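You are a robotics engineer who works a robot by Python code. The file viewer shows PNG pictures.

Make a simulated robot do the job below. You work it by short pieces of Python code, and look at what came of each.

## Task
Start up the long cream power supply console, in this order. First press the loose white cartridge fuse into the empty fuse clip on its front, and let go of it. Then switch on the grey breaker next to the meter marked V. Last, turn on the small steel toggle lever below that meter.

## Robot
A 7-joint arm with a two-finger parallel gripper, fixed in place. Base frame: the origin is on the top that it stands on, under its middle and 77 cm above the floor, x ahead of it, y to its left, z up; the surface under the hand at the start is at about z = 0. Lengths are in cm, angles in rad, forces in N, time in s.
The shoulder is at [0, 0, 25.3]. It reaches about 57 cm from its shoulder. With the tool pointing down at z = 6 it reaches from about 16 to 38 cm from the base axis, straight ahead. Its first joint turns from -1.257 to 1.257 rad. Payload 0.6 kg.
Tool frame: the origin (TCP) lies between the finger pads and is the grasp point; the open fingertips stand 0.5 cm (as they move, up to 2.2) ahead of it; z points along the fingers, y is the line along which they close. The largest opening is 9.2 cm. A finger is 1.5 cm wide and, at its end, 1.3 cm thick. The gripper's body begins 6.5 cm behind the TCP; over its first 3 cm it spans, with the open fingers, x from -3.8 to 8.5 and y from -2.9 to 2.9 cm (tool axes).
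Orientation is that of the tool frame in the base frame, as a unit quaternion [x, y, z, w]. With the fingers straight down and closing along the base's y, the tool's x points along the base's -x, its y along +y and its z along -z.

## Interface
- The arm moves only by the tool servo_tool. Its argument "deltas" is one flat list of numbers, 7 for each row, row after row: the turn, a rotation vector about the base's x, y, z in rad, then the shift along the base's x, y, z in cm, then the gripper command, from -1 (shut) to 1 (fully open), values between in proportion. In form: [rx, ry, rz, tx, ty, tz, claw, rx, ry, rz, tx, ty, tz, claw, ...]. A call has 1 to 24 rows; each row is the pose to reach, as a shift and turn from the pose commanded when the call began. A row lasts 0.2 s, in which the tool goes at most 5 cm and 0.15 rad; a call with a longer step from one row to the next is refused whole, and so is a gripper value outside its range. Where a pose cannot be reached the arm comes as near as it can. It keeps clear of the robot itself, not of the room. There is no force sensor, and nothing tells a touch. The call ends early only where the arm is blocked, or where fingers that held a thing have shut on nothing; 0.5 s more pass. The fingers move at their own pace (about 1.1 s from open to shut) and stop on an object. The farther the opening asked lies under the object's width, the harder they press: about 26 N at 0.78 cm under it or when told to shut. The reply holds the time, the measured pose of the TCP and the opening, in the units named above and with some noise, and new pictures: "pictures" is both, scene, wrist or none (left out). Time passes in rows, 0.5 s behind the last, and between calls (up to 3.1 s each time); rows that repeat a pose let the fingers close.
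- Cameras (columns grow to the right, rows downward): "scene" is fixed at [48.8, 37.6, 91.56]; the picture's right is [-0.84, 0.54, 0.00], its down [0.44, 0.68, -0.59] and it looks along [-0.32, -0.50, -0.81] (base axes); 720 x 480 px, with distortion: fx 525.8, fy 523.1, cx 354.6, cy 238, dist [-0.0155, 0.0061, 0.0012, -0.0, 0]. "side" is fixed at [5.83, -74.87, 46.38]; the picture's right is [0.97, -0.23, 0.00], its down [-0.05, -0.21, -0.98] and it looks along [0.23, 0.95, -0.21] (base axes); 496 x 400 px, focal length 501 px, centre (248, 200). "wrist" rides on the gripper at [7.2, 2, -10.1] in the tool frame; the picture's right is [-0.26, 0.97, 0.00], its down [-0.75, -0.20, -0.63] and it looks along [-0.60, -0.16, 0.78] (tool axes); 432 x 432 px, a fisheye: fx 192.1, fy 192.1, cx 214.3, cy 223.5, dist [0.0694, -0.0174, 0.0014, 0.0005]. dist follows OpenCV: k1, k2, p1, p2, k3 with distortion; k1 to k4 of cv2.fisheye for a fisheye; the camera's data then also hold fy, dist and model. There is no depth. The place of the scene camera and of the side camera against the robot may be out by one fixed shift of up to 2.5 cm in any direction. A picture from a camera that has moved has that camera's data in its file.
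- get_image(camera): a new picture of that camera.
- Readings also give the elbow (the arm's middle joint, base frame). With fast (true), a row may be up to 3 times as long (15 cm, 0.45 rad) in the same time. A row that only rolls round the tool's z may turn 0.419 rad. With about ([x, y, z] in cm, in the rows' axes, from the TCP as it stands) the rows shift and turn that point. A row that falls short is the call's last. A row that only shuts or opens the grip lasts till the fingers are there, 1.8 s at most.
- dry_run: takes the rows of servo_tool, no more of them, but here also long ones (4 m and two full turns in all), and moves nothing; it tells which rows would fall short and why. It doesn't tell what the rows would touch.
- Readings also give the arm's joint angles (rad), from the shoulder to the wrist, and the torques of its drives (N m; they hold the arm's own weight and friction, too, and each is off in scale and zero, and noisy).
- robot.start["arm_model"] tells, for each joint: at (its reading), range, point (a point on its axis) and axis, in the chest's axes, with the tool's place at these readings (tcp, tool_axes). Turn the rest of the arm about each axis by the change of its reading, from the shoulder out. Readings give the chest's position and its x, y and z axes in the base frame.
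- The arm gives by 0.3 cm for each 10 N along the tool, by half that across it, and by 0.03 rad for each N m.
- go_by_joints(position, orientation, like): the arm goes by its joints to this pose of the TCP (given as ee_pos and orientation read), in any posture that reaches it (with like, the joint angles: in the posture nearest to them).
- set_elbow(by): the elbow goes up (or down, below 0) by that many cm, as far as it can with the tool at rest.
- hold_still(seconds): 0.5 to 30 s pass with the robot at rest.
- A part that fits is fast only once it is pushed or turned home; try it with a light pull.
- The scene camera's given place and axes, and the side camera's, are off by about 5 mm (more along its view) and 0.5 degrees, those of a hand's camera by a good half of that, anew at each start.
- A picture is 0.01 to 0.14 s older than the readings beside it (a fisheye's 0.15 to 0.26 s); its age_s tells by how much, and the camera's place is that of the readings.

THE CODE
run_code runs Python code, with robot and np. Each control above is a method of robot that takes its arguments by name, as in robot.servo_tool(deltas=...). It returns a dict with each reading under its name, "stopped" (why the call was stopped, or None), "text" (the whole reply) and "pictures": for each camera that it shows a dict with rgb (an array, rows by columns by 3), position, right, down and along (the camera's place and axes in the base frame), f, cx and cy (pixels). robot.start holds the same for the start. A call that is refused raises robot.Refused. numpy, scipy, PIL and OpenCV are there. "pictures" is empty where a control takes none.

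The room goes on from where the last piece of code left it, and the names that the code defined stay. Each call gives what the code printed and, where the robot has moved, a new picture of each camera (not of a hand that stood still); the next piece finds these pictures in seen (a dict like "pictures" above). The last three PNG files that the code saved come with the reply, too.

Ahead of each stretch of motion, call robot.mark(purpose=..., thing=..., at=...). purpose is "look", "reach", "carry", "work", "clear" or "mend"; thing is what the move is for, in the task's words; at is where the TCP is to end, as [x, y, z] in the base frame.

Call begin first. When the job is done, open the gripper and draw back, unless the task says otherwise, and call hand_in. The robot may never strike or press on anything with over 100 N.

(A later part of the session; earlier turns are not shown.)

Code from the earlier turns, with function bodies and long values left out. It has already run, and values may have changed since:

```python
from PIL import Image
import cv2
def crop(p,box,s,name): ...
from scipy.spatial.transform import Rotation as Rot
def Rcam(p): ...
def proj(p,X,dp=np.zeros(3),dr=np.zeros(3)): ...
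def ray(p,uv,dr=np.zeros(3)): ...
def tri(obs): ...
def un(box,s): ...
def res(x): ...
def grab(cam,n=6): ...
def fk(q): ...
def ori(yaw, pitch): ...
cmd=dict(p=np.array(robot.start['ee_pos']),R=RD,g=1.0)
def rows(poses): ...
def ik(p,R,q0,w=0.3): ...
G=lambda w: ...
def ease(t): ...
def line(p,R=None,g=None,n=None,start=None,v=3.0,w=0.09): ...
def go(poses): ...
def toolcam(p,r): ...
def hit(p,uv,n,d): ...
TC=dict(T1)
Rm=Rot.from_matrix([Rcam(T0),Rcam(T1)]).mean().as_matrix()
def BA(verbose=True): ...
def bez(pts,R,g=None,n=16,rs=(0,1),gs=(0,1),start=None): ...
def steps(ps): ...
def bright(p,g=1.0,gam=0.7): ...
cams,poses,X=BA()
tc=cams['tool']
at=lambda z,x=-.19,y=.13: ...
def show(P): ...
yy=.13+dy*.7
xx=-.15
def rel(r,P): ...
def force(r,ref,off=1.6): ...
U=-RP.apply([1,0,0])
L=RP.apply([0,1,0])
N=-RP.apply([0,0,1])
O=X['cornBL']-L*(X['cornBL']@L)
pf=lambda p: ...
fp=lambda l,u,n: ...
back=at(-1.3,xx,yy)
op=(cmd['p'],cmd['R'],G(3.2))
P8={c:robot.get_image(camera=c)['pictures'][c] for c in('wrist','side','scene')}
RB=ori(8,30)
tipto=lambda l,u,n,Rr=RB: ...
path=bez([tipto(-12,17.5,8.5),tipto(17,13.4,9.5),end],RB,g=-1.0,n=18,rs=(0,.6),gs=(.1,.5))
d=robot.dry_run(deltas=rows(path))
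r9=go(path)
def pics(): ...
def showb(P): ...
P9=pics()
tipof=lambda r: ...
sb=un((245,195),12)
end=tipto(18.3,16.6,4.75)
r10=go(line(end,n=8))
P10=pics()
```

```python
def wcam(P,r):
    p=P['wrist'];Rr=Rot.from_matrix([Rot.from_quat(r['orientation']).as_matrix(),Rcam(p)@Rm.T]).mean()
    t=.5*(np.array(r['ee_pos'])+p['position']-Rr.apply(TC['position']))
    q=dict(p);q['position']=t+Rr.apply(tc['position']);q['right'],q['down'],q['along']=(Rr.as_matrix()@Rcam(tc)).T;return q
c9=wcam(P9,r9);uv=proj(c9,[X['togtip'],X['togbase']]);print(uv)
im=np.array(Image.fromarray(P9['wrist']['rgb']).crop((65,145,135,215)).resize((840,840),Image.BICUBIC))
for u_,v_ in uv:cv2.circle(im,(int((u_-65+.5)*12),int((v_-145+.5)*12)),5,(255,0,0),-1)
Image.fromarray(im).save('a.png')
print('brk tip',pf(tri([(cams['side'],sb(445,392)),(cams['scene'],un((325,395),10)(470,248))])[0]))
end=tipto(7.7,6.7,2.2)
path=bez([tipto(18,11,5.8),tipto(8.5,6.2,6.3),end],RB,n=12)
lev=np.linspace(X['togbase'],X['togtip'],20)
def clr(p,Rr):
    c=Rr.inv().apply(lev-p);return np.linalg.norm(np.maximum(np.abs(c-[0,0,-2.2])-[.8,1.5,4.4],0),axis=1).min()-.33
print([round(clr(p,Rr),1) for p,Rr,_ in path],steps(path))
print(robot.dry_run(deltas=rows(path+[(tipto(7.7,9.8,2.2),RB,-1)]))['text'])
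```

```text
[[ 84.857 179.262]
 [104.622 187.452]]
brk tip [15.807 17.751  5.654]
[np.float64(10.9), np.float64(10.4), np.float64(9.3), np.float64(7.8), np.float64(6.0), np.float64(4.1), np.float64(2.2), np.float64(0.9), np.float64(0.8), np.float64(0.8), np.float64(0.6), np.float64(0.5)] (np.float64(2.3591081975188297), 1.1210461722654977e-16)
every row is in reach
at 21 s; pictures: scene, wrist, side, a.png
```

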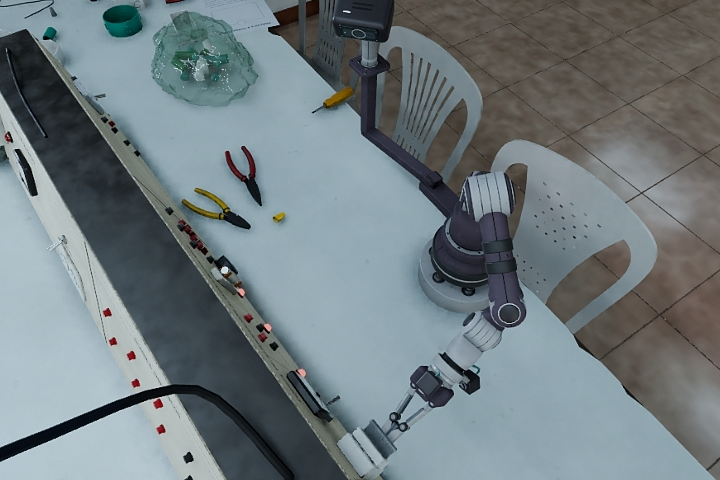

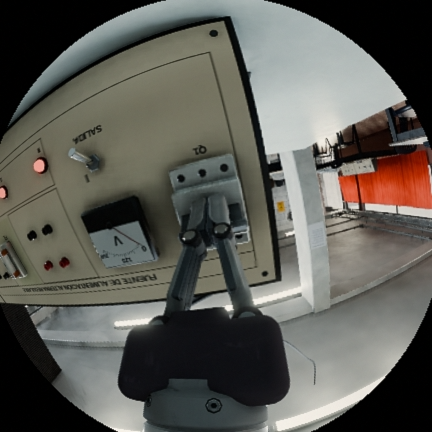

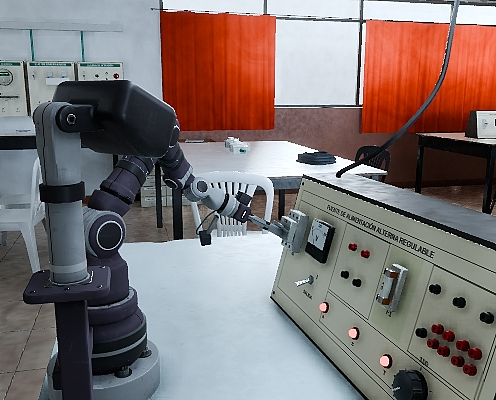

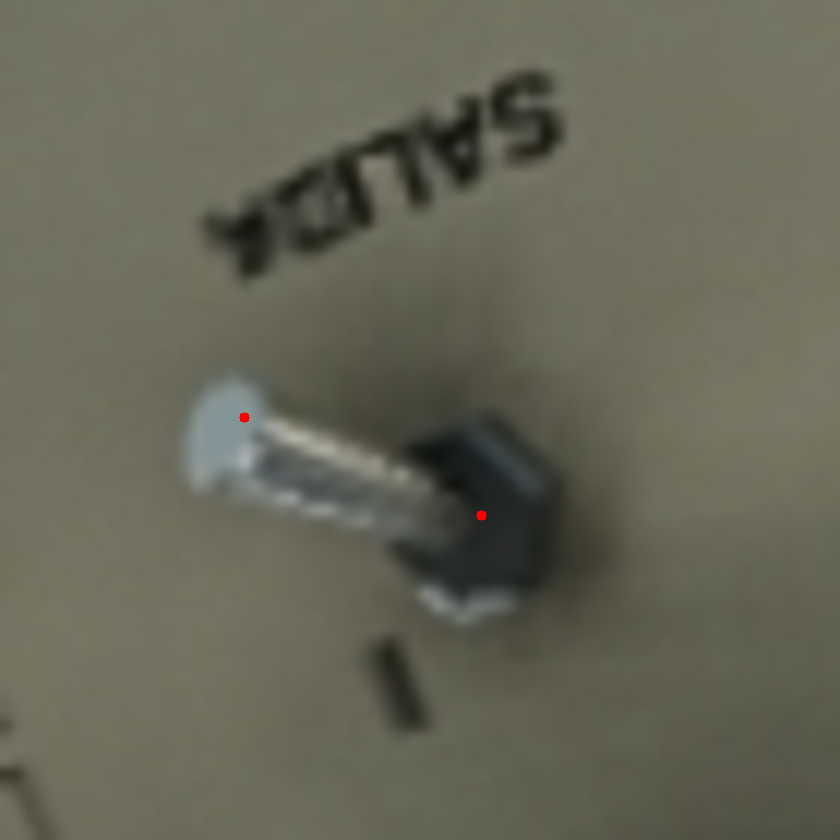

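```python
end=tipto(7.65,6.6,2.1)
path=bez([tipto(18,10.5,5.8),tipto(9,5.4,6.4),end],RB,n=12)
robot.mark(purpose='reach',thing='small steel toggle lever below the meter',at=list(map(float,end)))
r11=go(path)
def showt(P):
    crop(bright(P['wrist'],1.2),(130,135,330,315),5,'a.png')
    crop(bright(P['side'],1,.9),(255,200,345,315),9,'b.png')
    crop(bright(P['scene'],1.2,.9),(290,360,405,480),8,'c.png')
P11=pics();showt(P11);print(tipof(r11))
```

```text
t: 23.7
ee_pos: [34.46, 10.54, 7.93]
orientation: [-0.062, 0.864, 0.035, 0.499]
opening: 0.04
joint angles: [-0.325, 0.922, 0.258, 2.14, 0.654, -0.88, 0.518]
joint torques: [0.47, -4.57, 0.05, -1.18, 0.24, -0.49, -0.02]
elbow: [15.23, 5.44, 34.91]
joints allow a turn about the tool's z of: [3.84, -4.014]
chest position: [0.12, -0.02, 25.23]
chest axes: [[1.0, 0.0, 0.0], [0.0, 1.0, 0.0], [0.0, 0.0, 1.0]]
stopped None err [ 0.241 -0.134 -0.133] [-0.001 -0.     0.003]
[7.498 6.532 1.845]
at 24 s; pictures: scene, wrist, side, a.png, b.png, c.png
```

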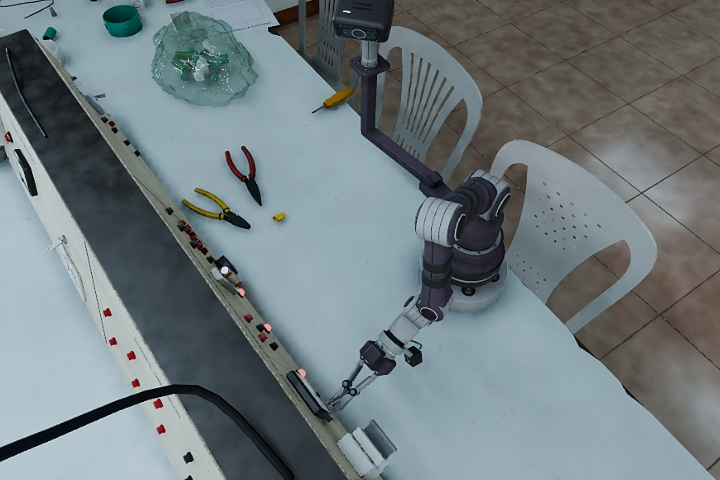

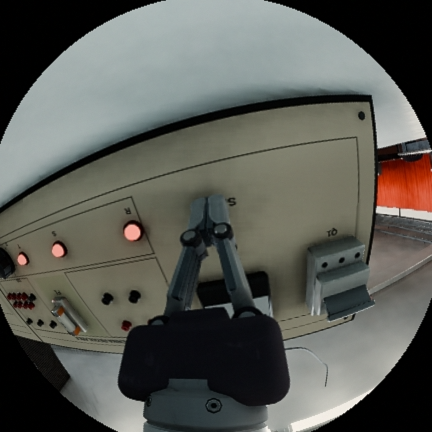

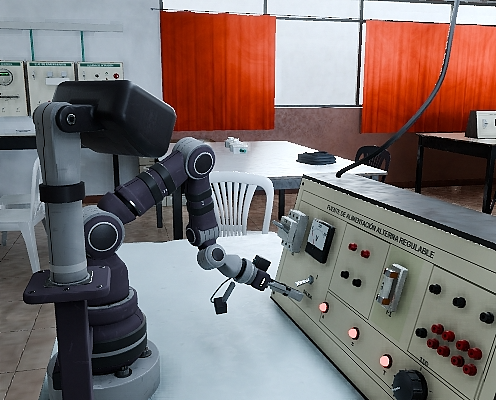

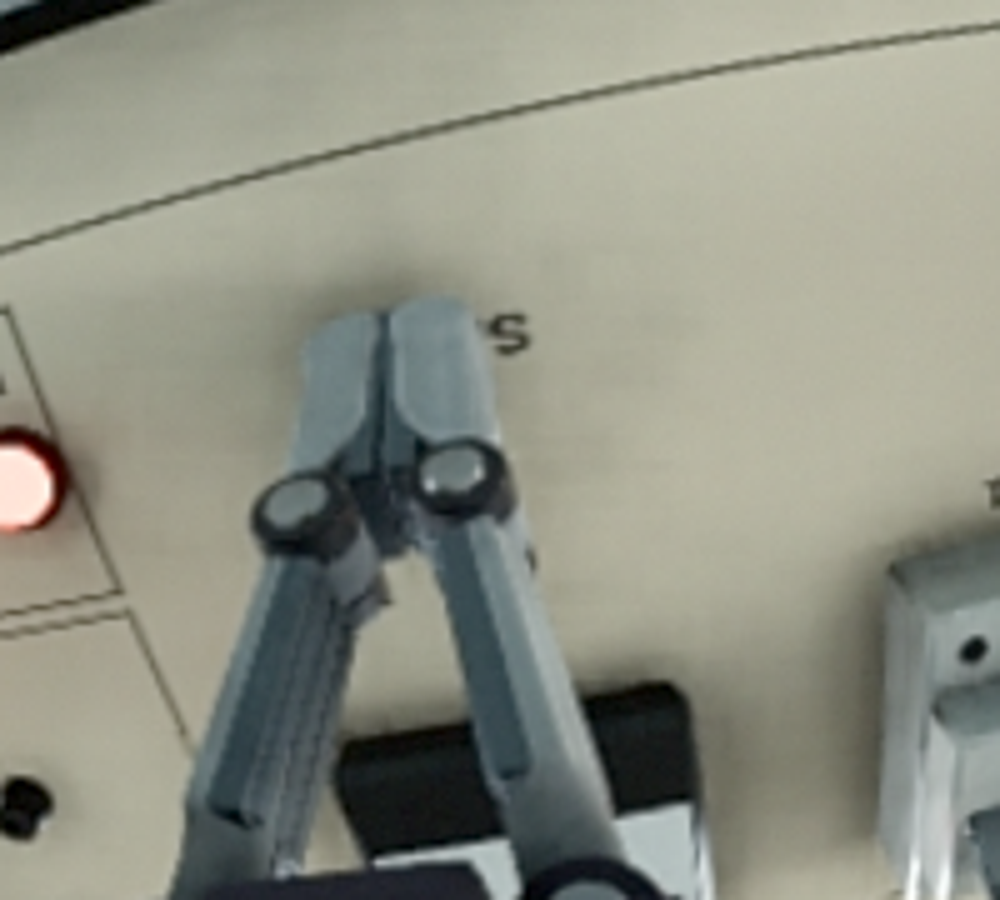

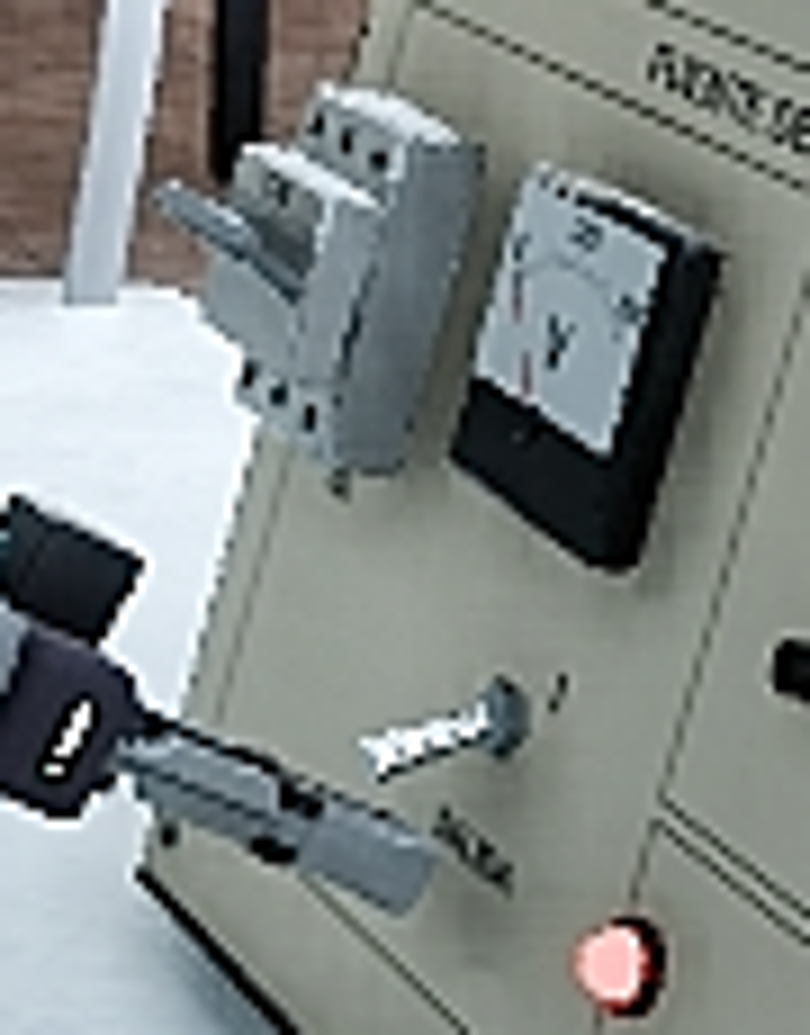

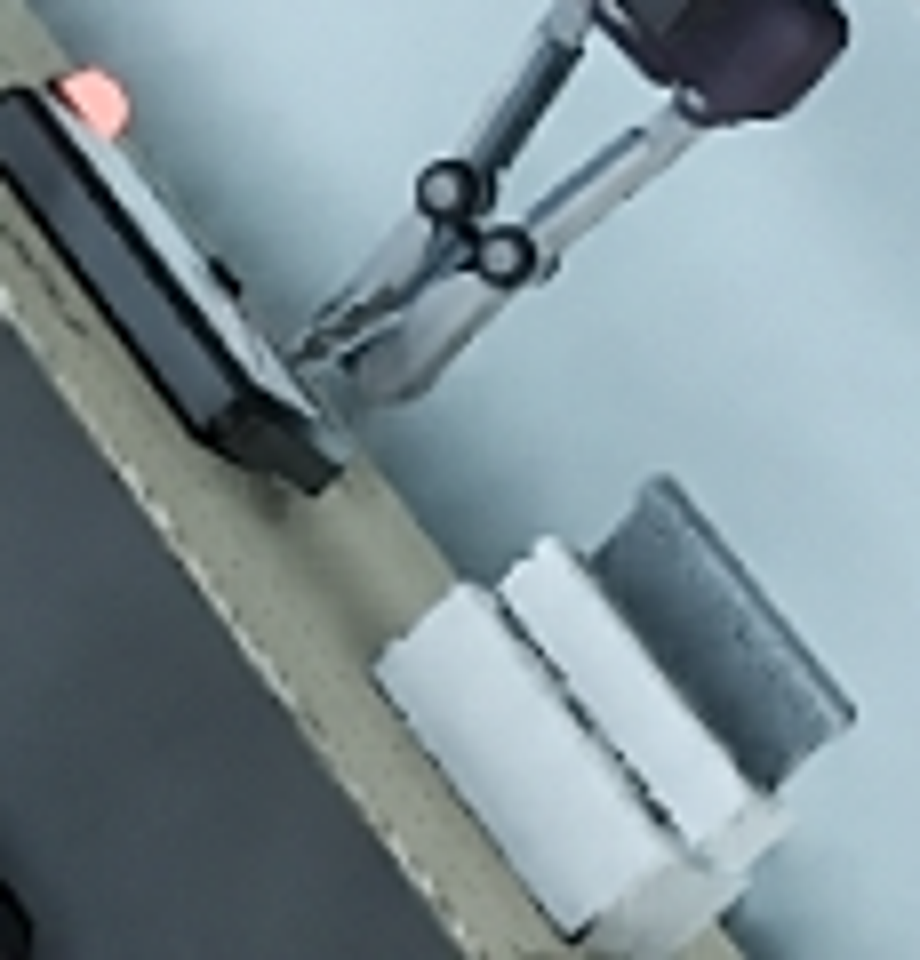

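```python
end=tipto(7.7,9.75,2.15)
robot.mark(purpose='work',thing='turn on the small steel toggle lever',at=list(map(float,end)))
r12=go(line(end,n=8))
P12=pics();showt(P12);print(tipof(r12),np.array([L,U,N])@force(r12,r11))
```

```text
t: 25.7
ee_pos: [35.05, 10.82, 10.86]
orientation: [-0.062, 0.864, 0.035, 0.499]
opening: 0.04
joint angles: [-0.295, 0.766, 0.267, 2.157, 0.559, -0.761, 0.414]
joint torques: [-0.06, -4.82, 0.52, -1.63, 0.2, -0.6, -0.03]
elbow: [13.85, 4.87, 37.57]
joints allow a turn about the tool's z of: [3.142, -3.665]
chest position: [0.12, -0.02, 25.23]
chest axes: [[1.0, 0.0, 0.0], [0.0, 1.0, 0.0], [0.0, 0.0, 1.0]]
stopped None err [ 0.061  0.026 -0.256] [-0.001 -0.     0.003]
[7.724 9.52  2.022] [ 0.988  0.387 -0.704]
at 26 s; pictures: scene, wrist, side, a.png, b.png, c.png
```

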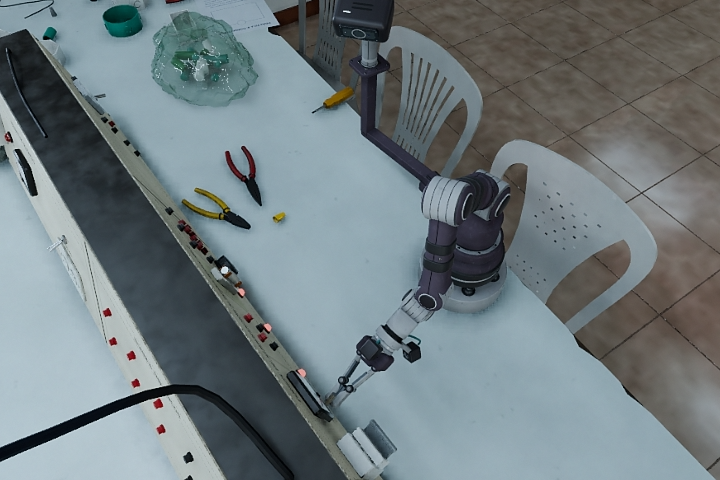

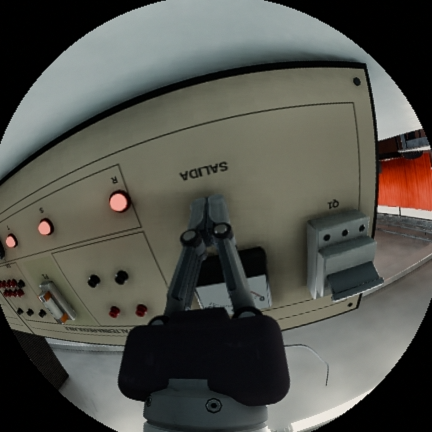

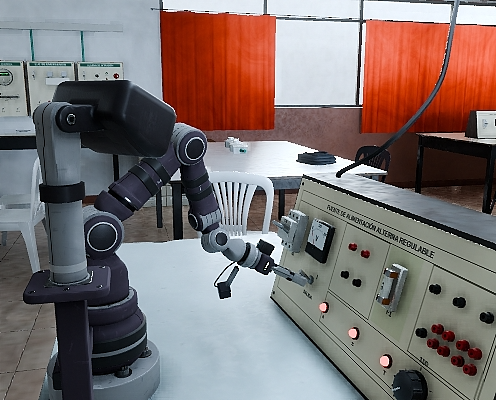

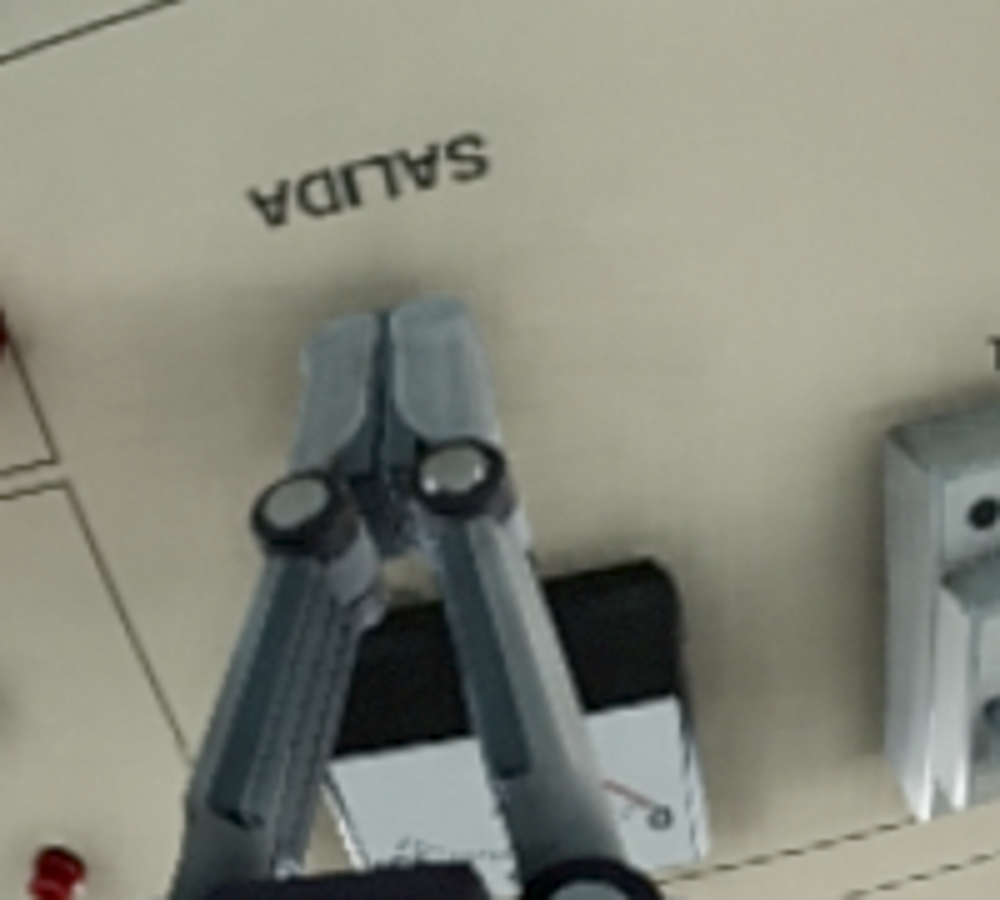

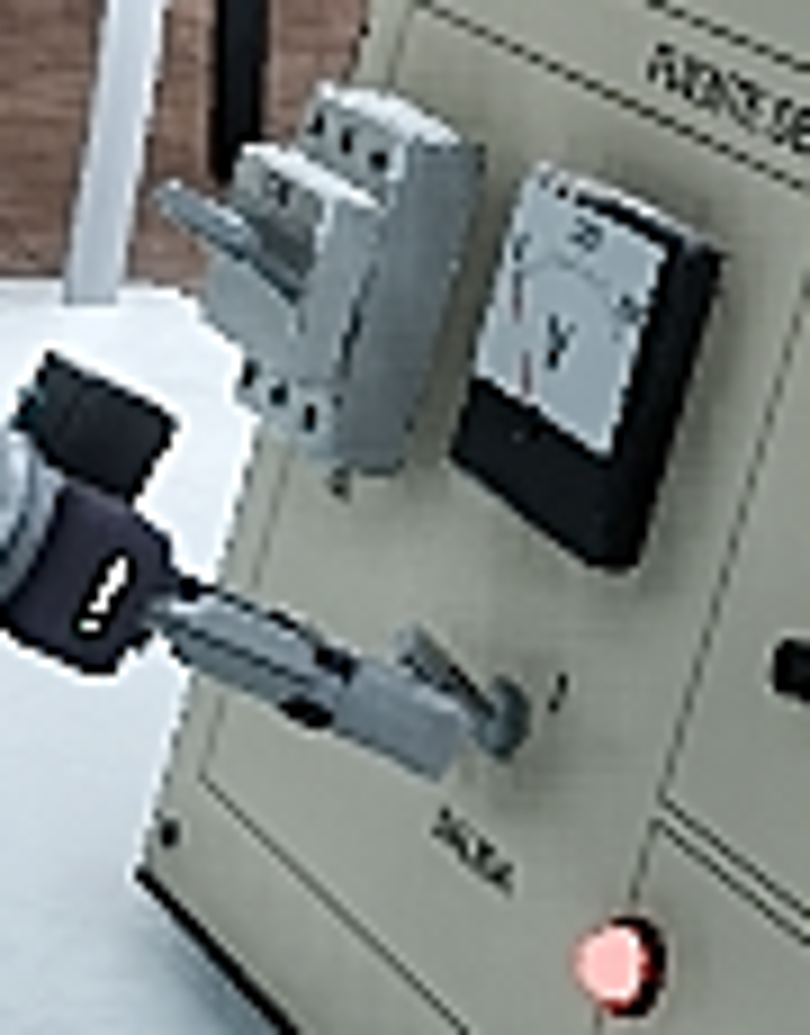

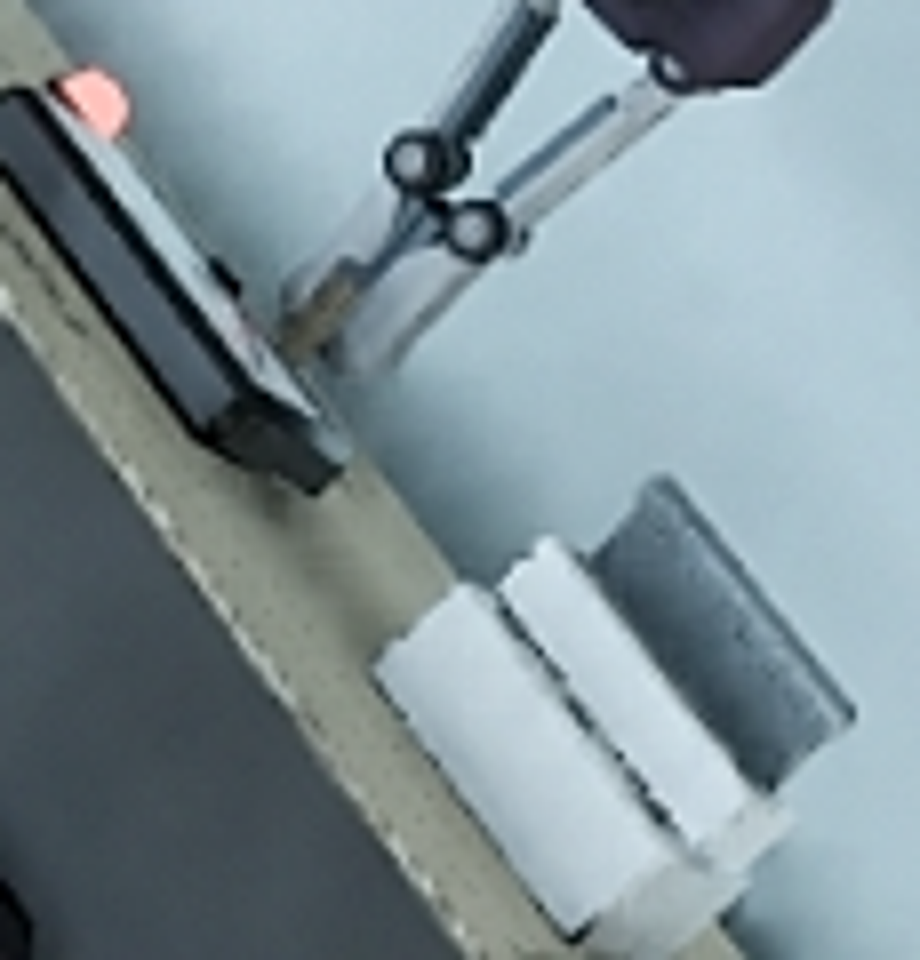

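```python
st=un((255,200),9);ct=un((290,360),8)
x,e=tri([(cams['side'],st(408,640)),(cams['scene'],ct(349,270))]);print('toggle tip',pf(x),e)
for p in(x,X['togtip']):
    v=pf(p)-pf(X['togbase']);print(np.degrees(np.arctan2(v[1],v[2])))
print('brk tipL',pf(tri([(cams['side'],st(163,192)),(cams['scene'],ct(853,715))])[0]))
RE=ori(8,45);end=tipto(7.7,13,11.5,RE)
path=bez([tipto(7.7,9.3,7),end],RE,g=1.0,n=11,rs=(.15,1),gs=(.35,1))
print(end,steps(path),robot.dry_run(deltas=rows(path))['text'])
```

```text
toggle tip [ 7.646 11.569  3.303] [array([0.3, 0. ]), array([ 0.3, -0.1])]
28.346360042489405
-28.879626384942565
brk tipL [20.82  17.841  5.735]
[27.182 10.107 17.139] (np.float64(1.3530694464807322), 0.04178090833197755) every row is in reach
at 26 s; pictures: scene, wrist, side
```

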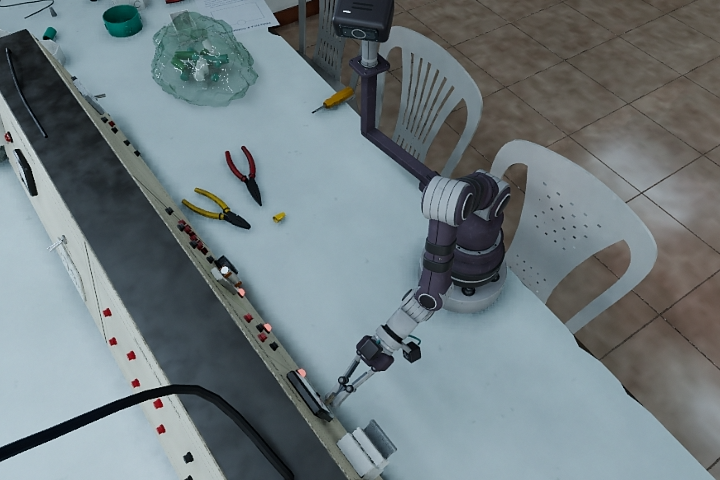

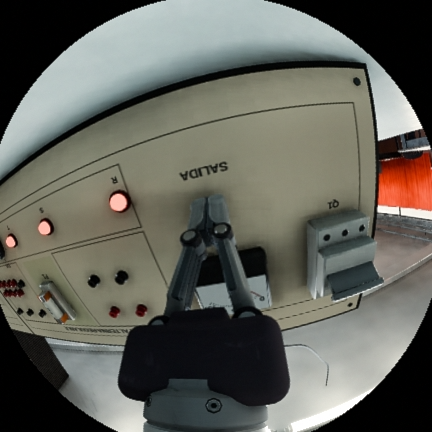

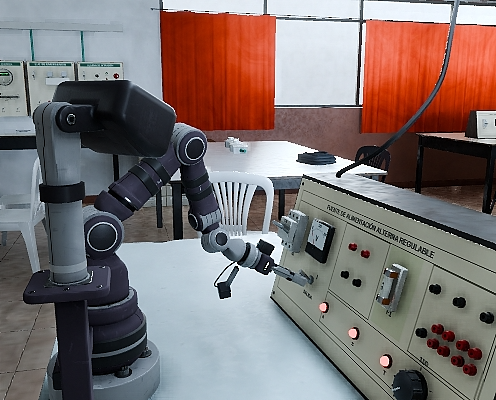

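```python
robot.mark(purpose='clear',thing='power supply console',at=list(map(float,end)))
r13=go(bez([tipto(7.7,9.3,7),end],RE,g=1.0,n=9,rs=(.15,1),gs=(.3,.95)))
P13=pics()
crop(P13['side'],(250,170,496,400),5,'a.png')
crop(bright(P13['wrist'],1.1),(0,60,380,320),3,'b.png')
```

```text
t: 28.0
ee_pos: [27.24, 10.25, 16.85]
orientation: [-0.064, 0.921, 0.027, 0.382]
opening: 9.17
joint angles: [-0.248, 0.096, 0.394, 2.447, 0.375, -0.115, 0.389]
joint torques: [-0.28, -3.04, 0.37, -2.03, 0.32, -0.39, 0.07]
elbow: [3.47, 1.9, 44.14]
joints allow a turn about the tool's z of: [2.618, -3.316]
chest position: [0.12, -0.02, 25.23]
chest axes: [[1.0, 0.0, 0.0], [0.0, 1.0, 0.0], [0.0, 0.0, 1.0]]
stopped None err [ 0.058  0.143 -0.289] [ 0.001 -0.001 -0.001]
at 28 s; pictures: scene, wrist, side, a.png, b.png
```

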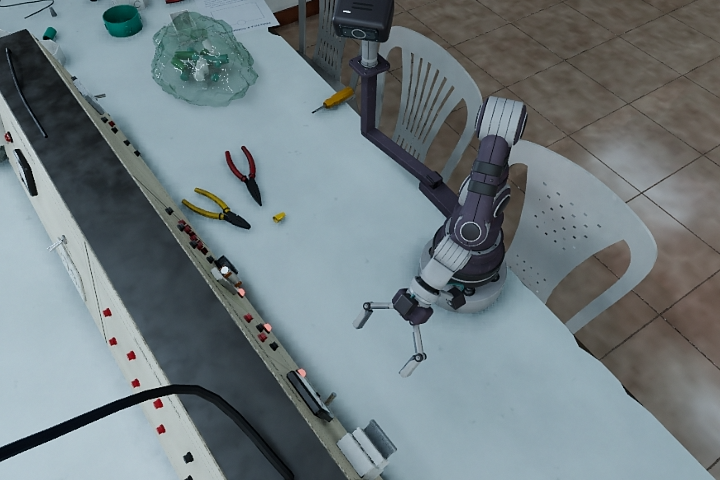

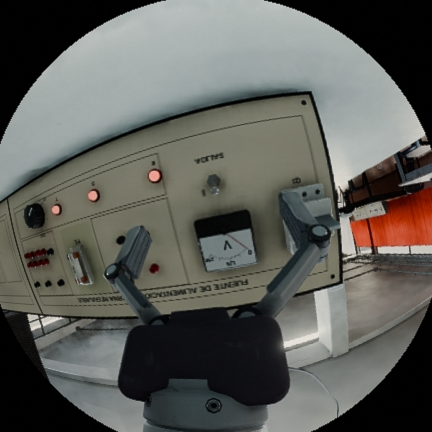

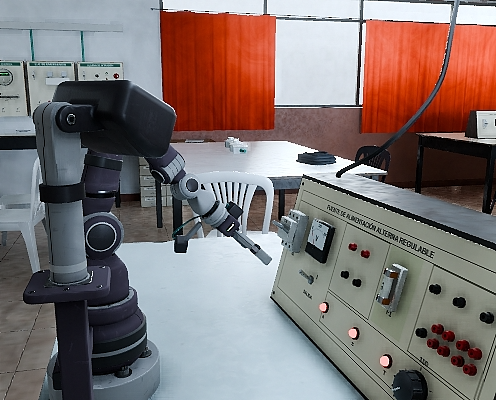

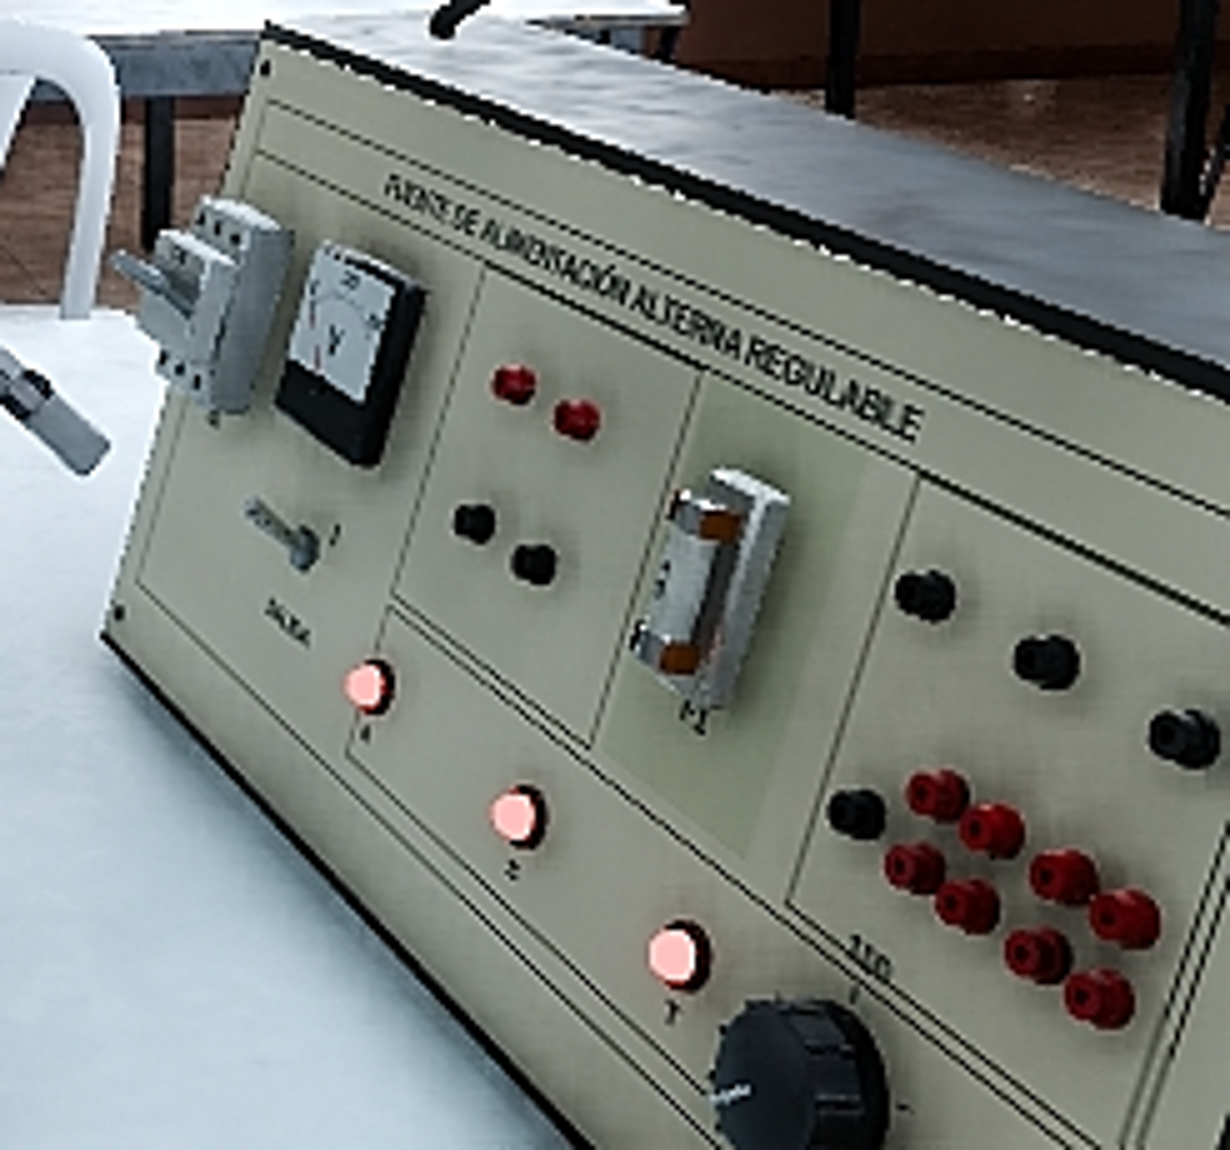

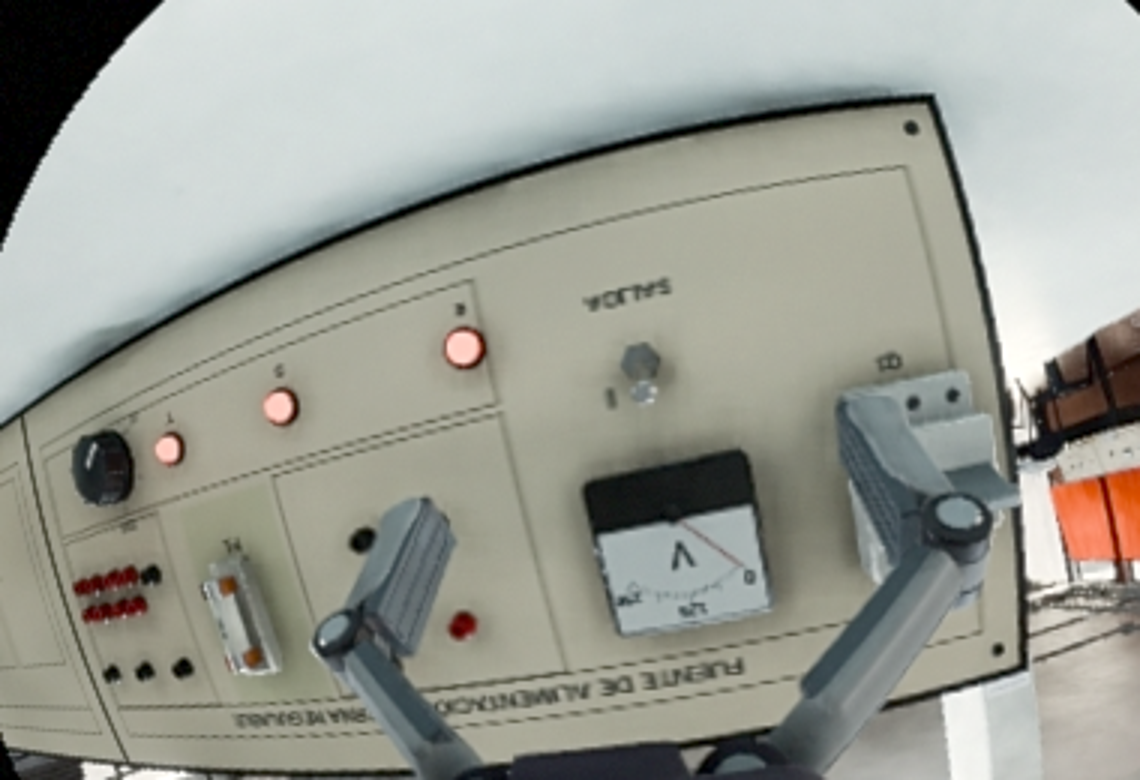

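Request:
hand_in()

```text
Handed in.
```

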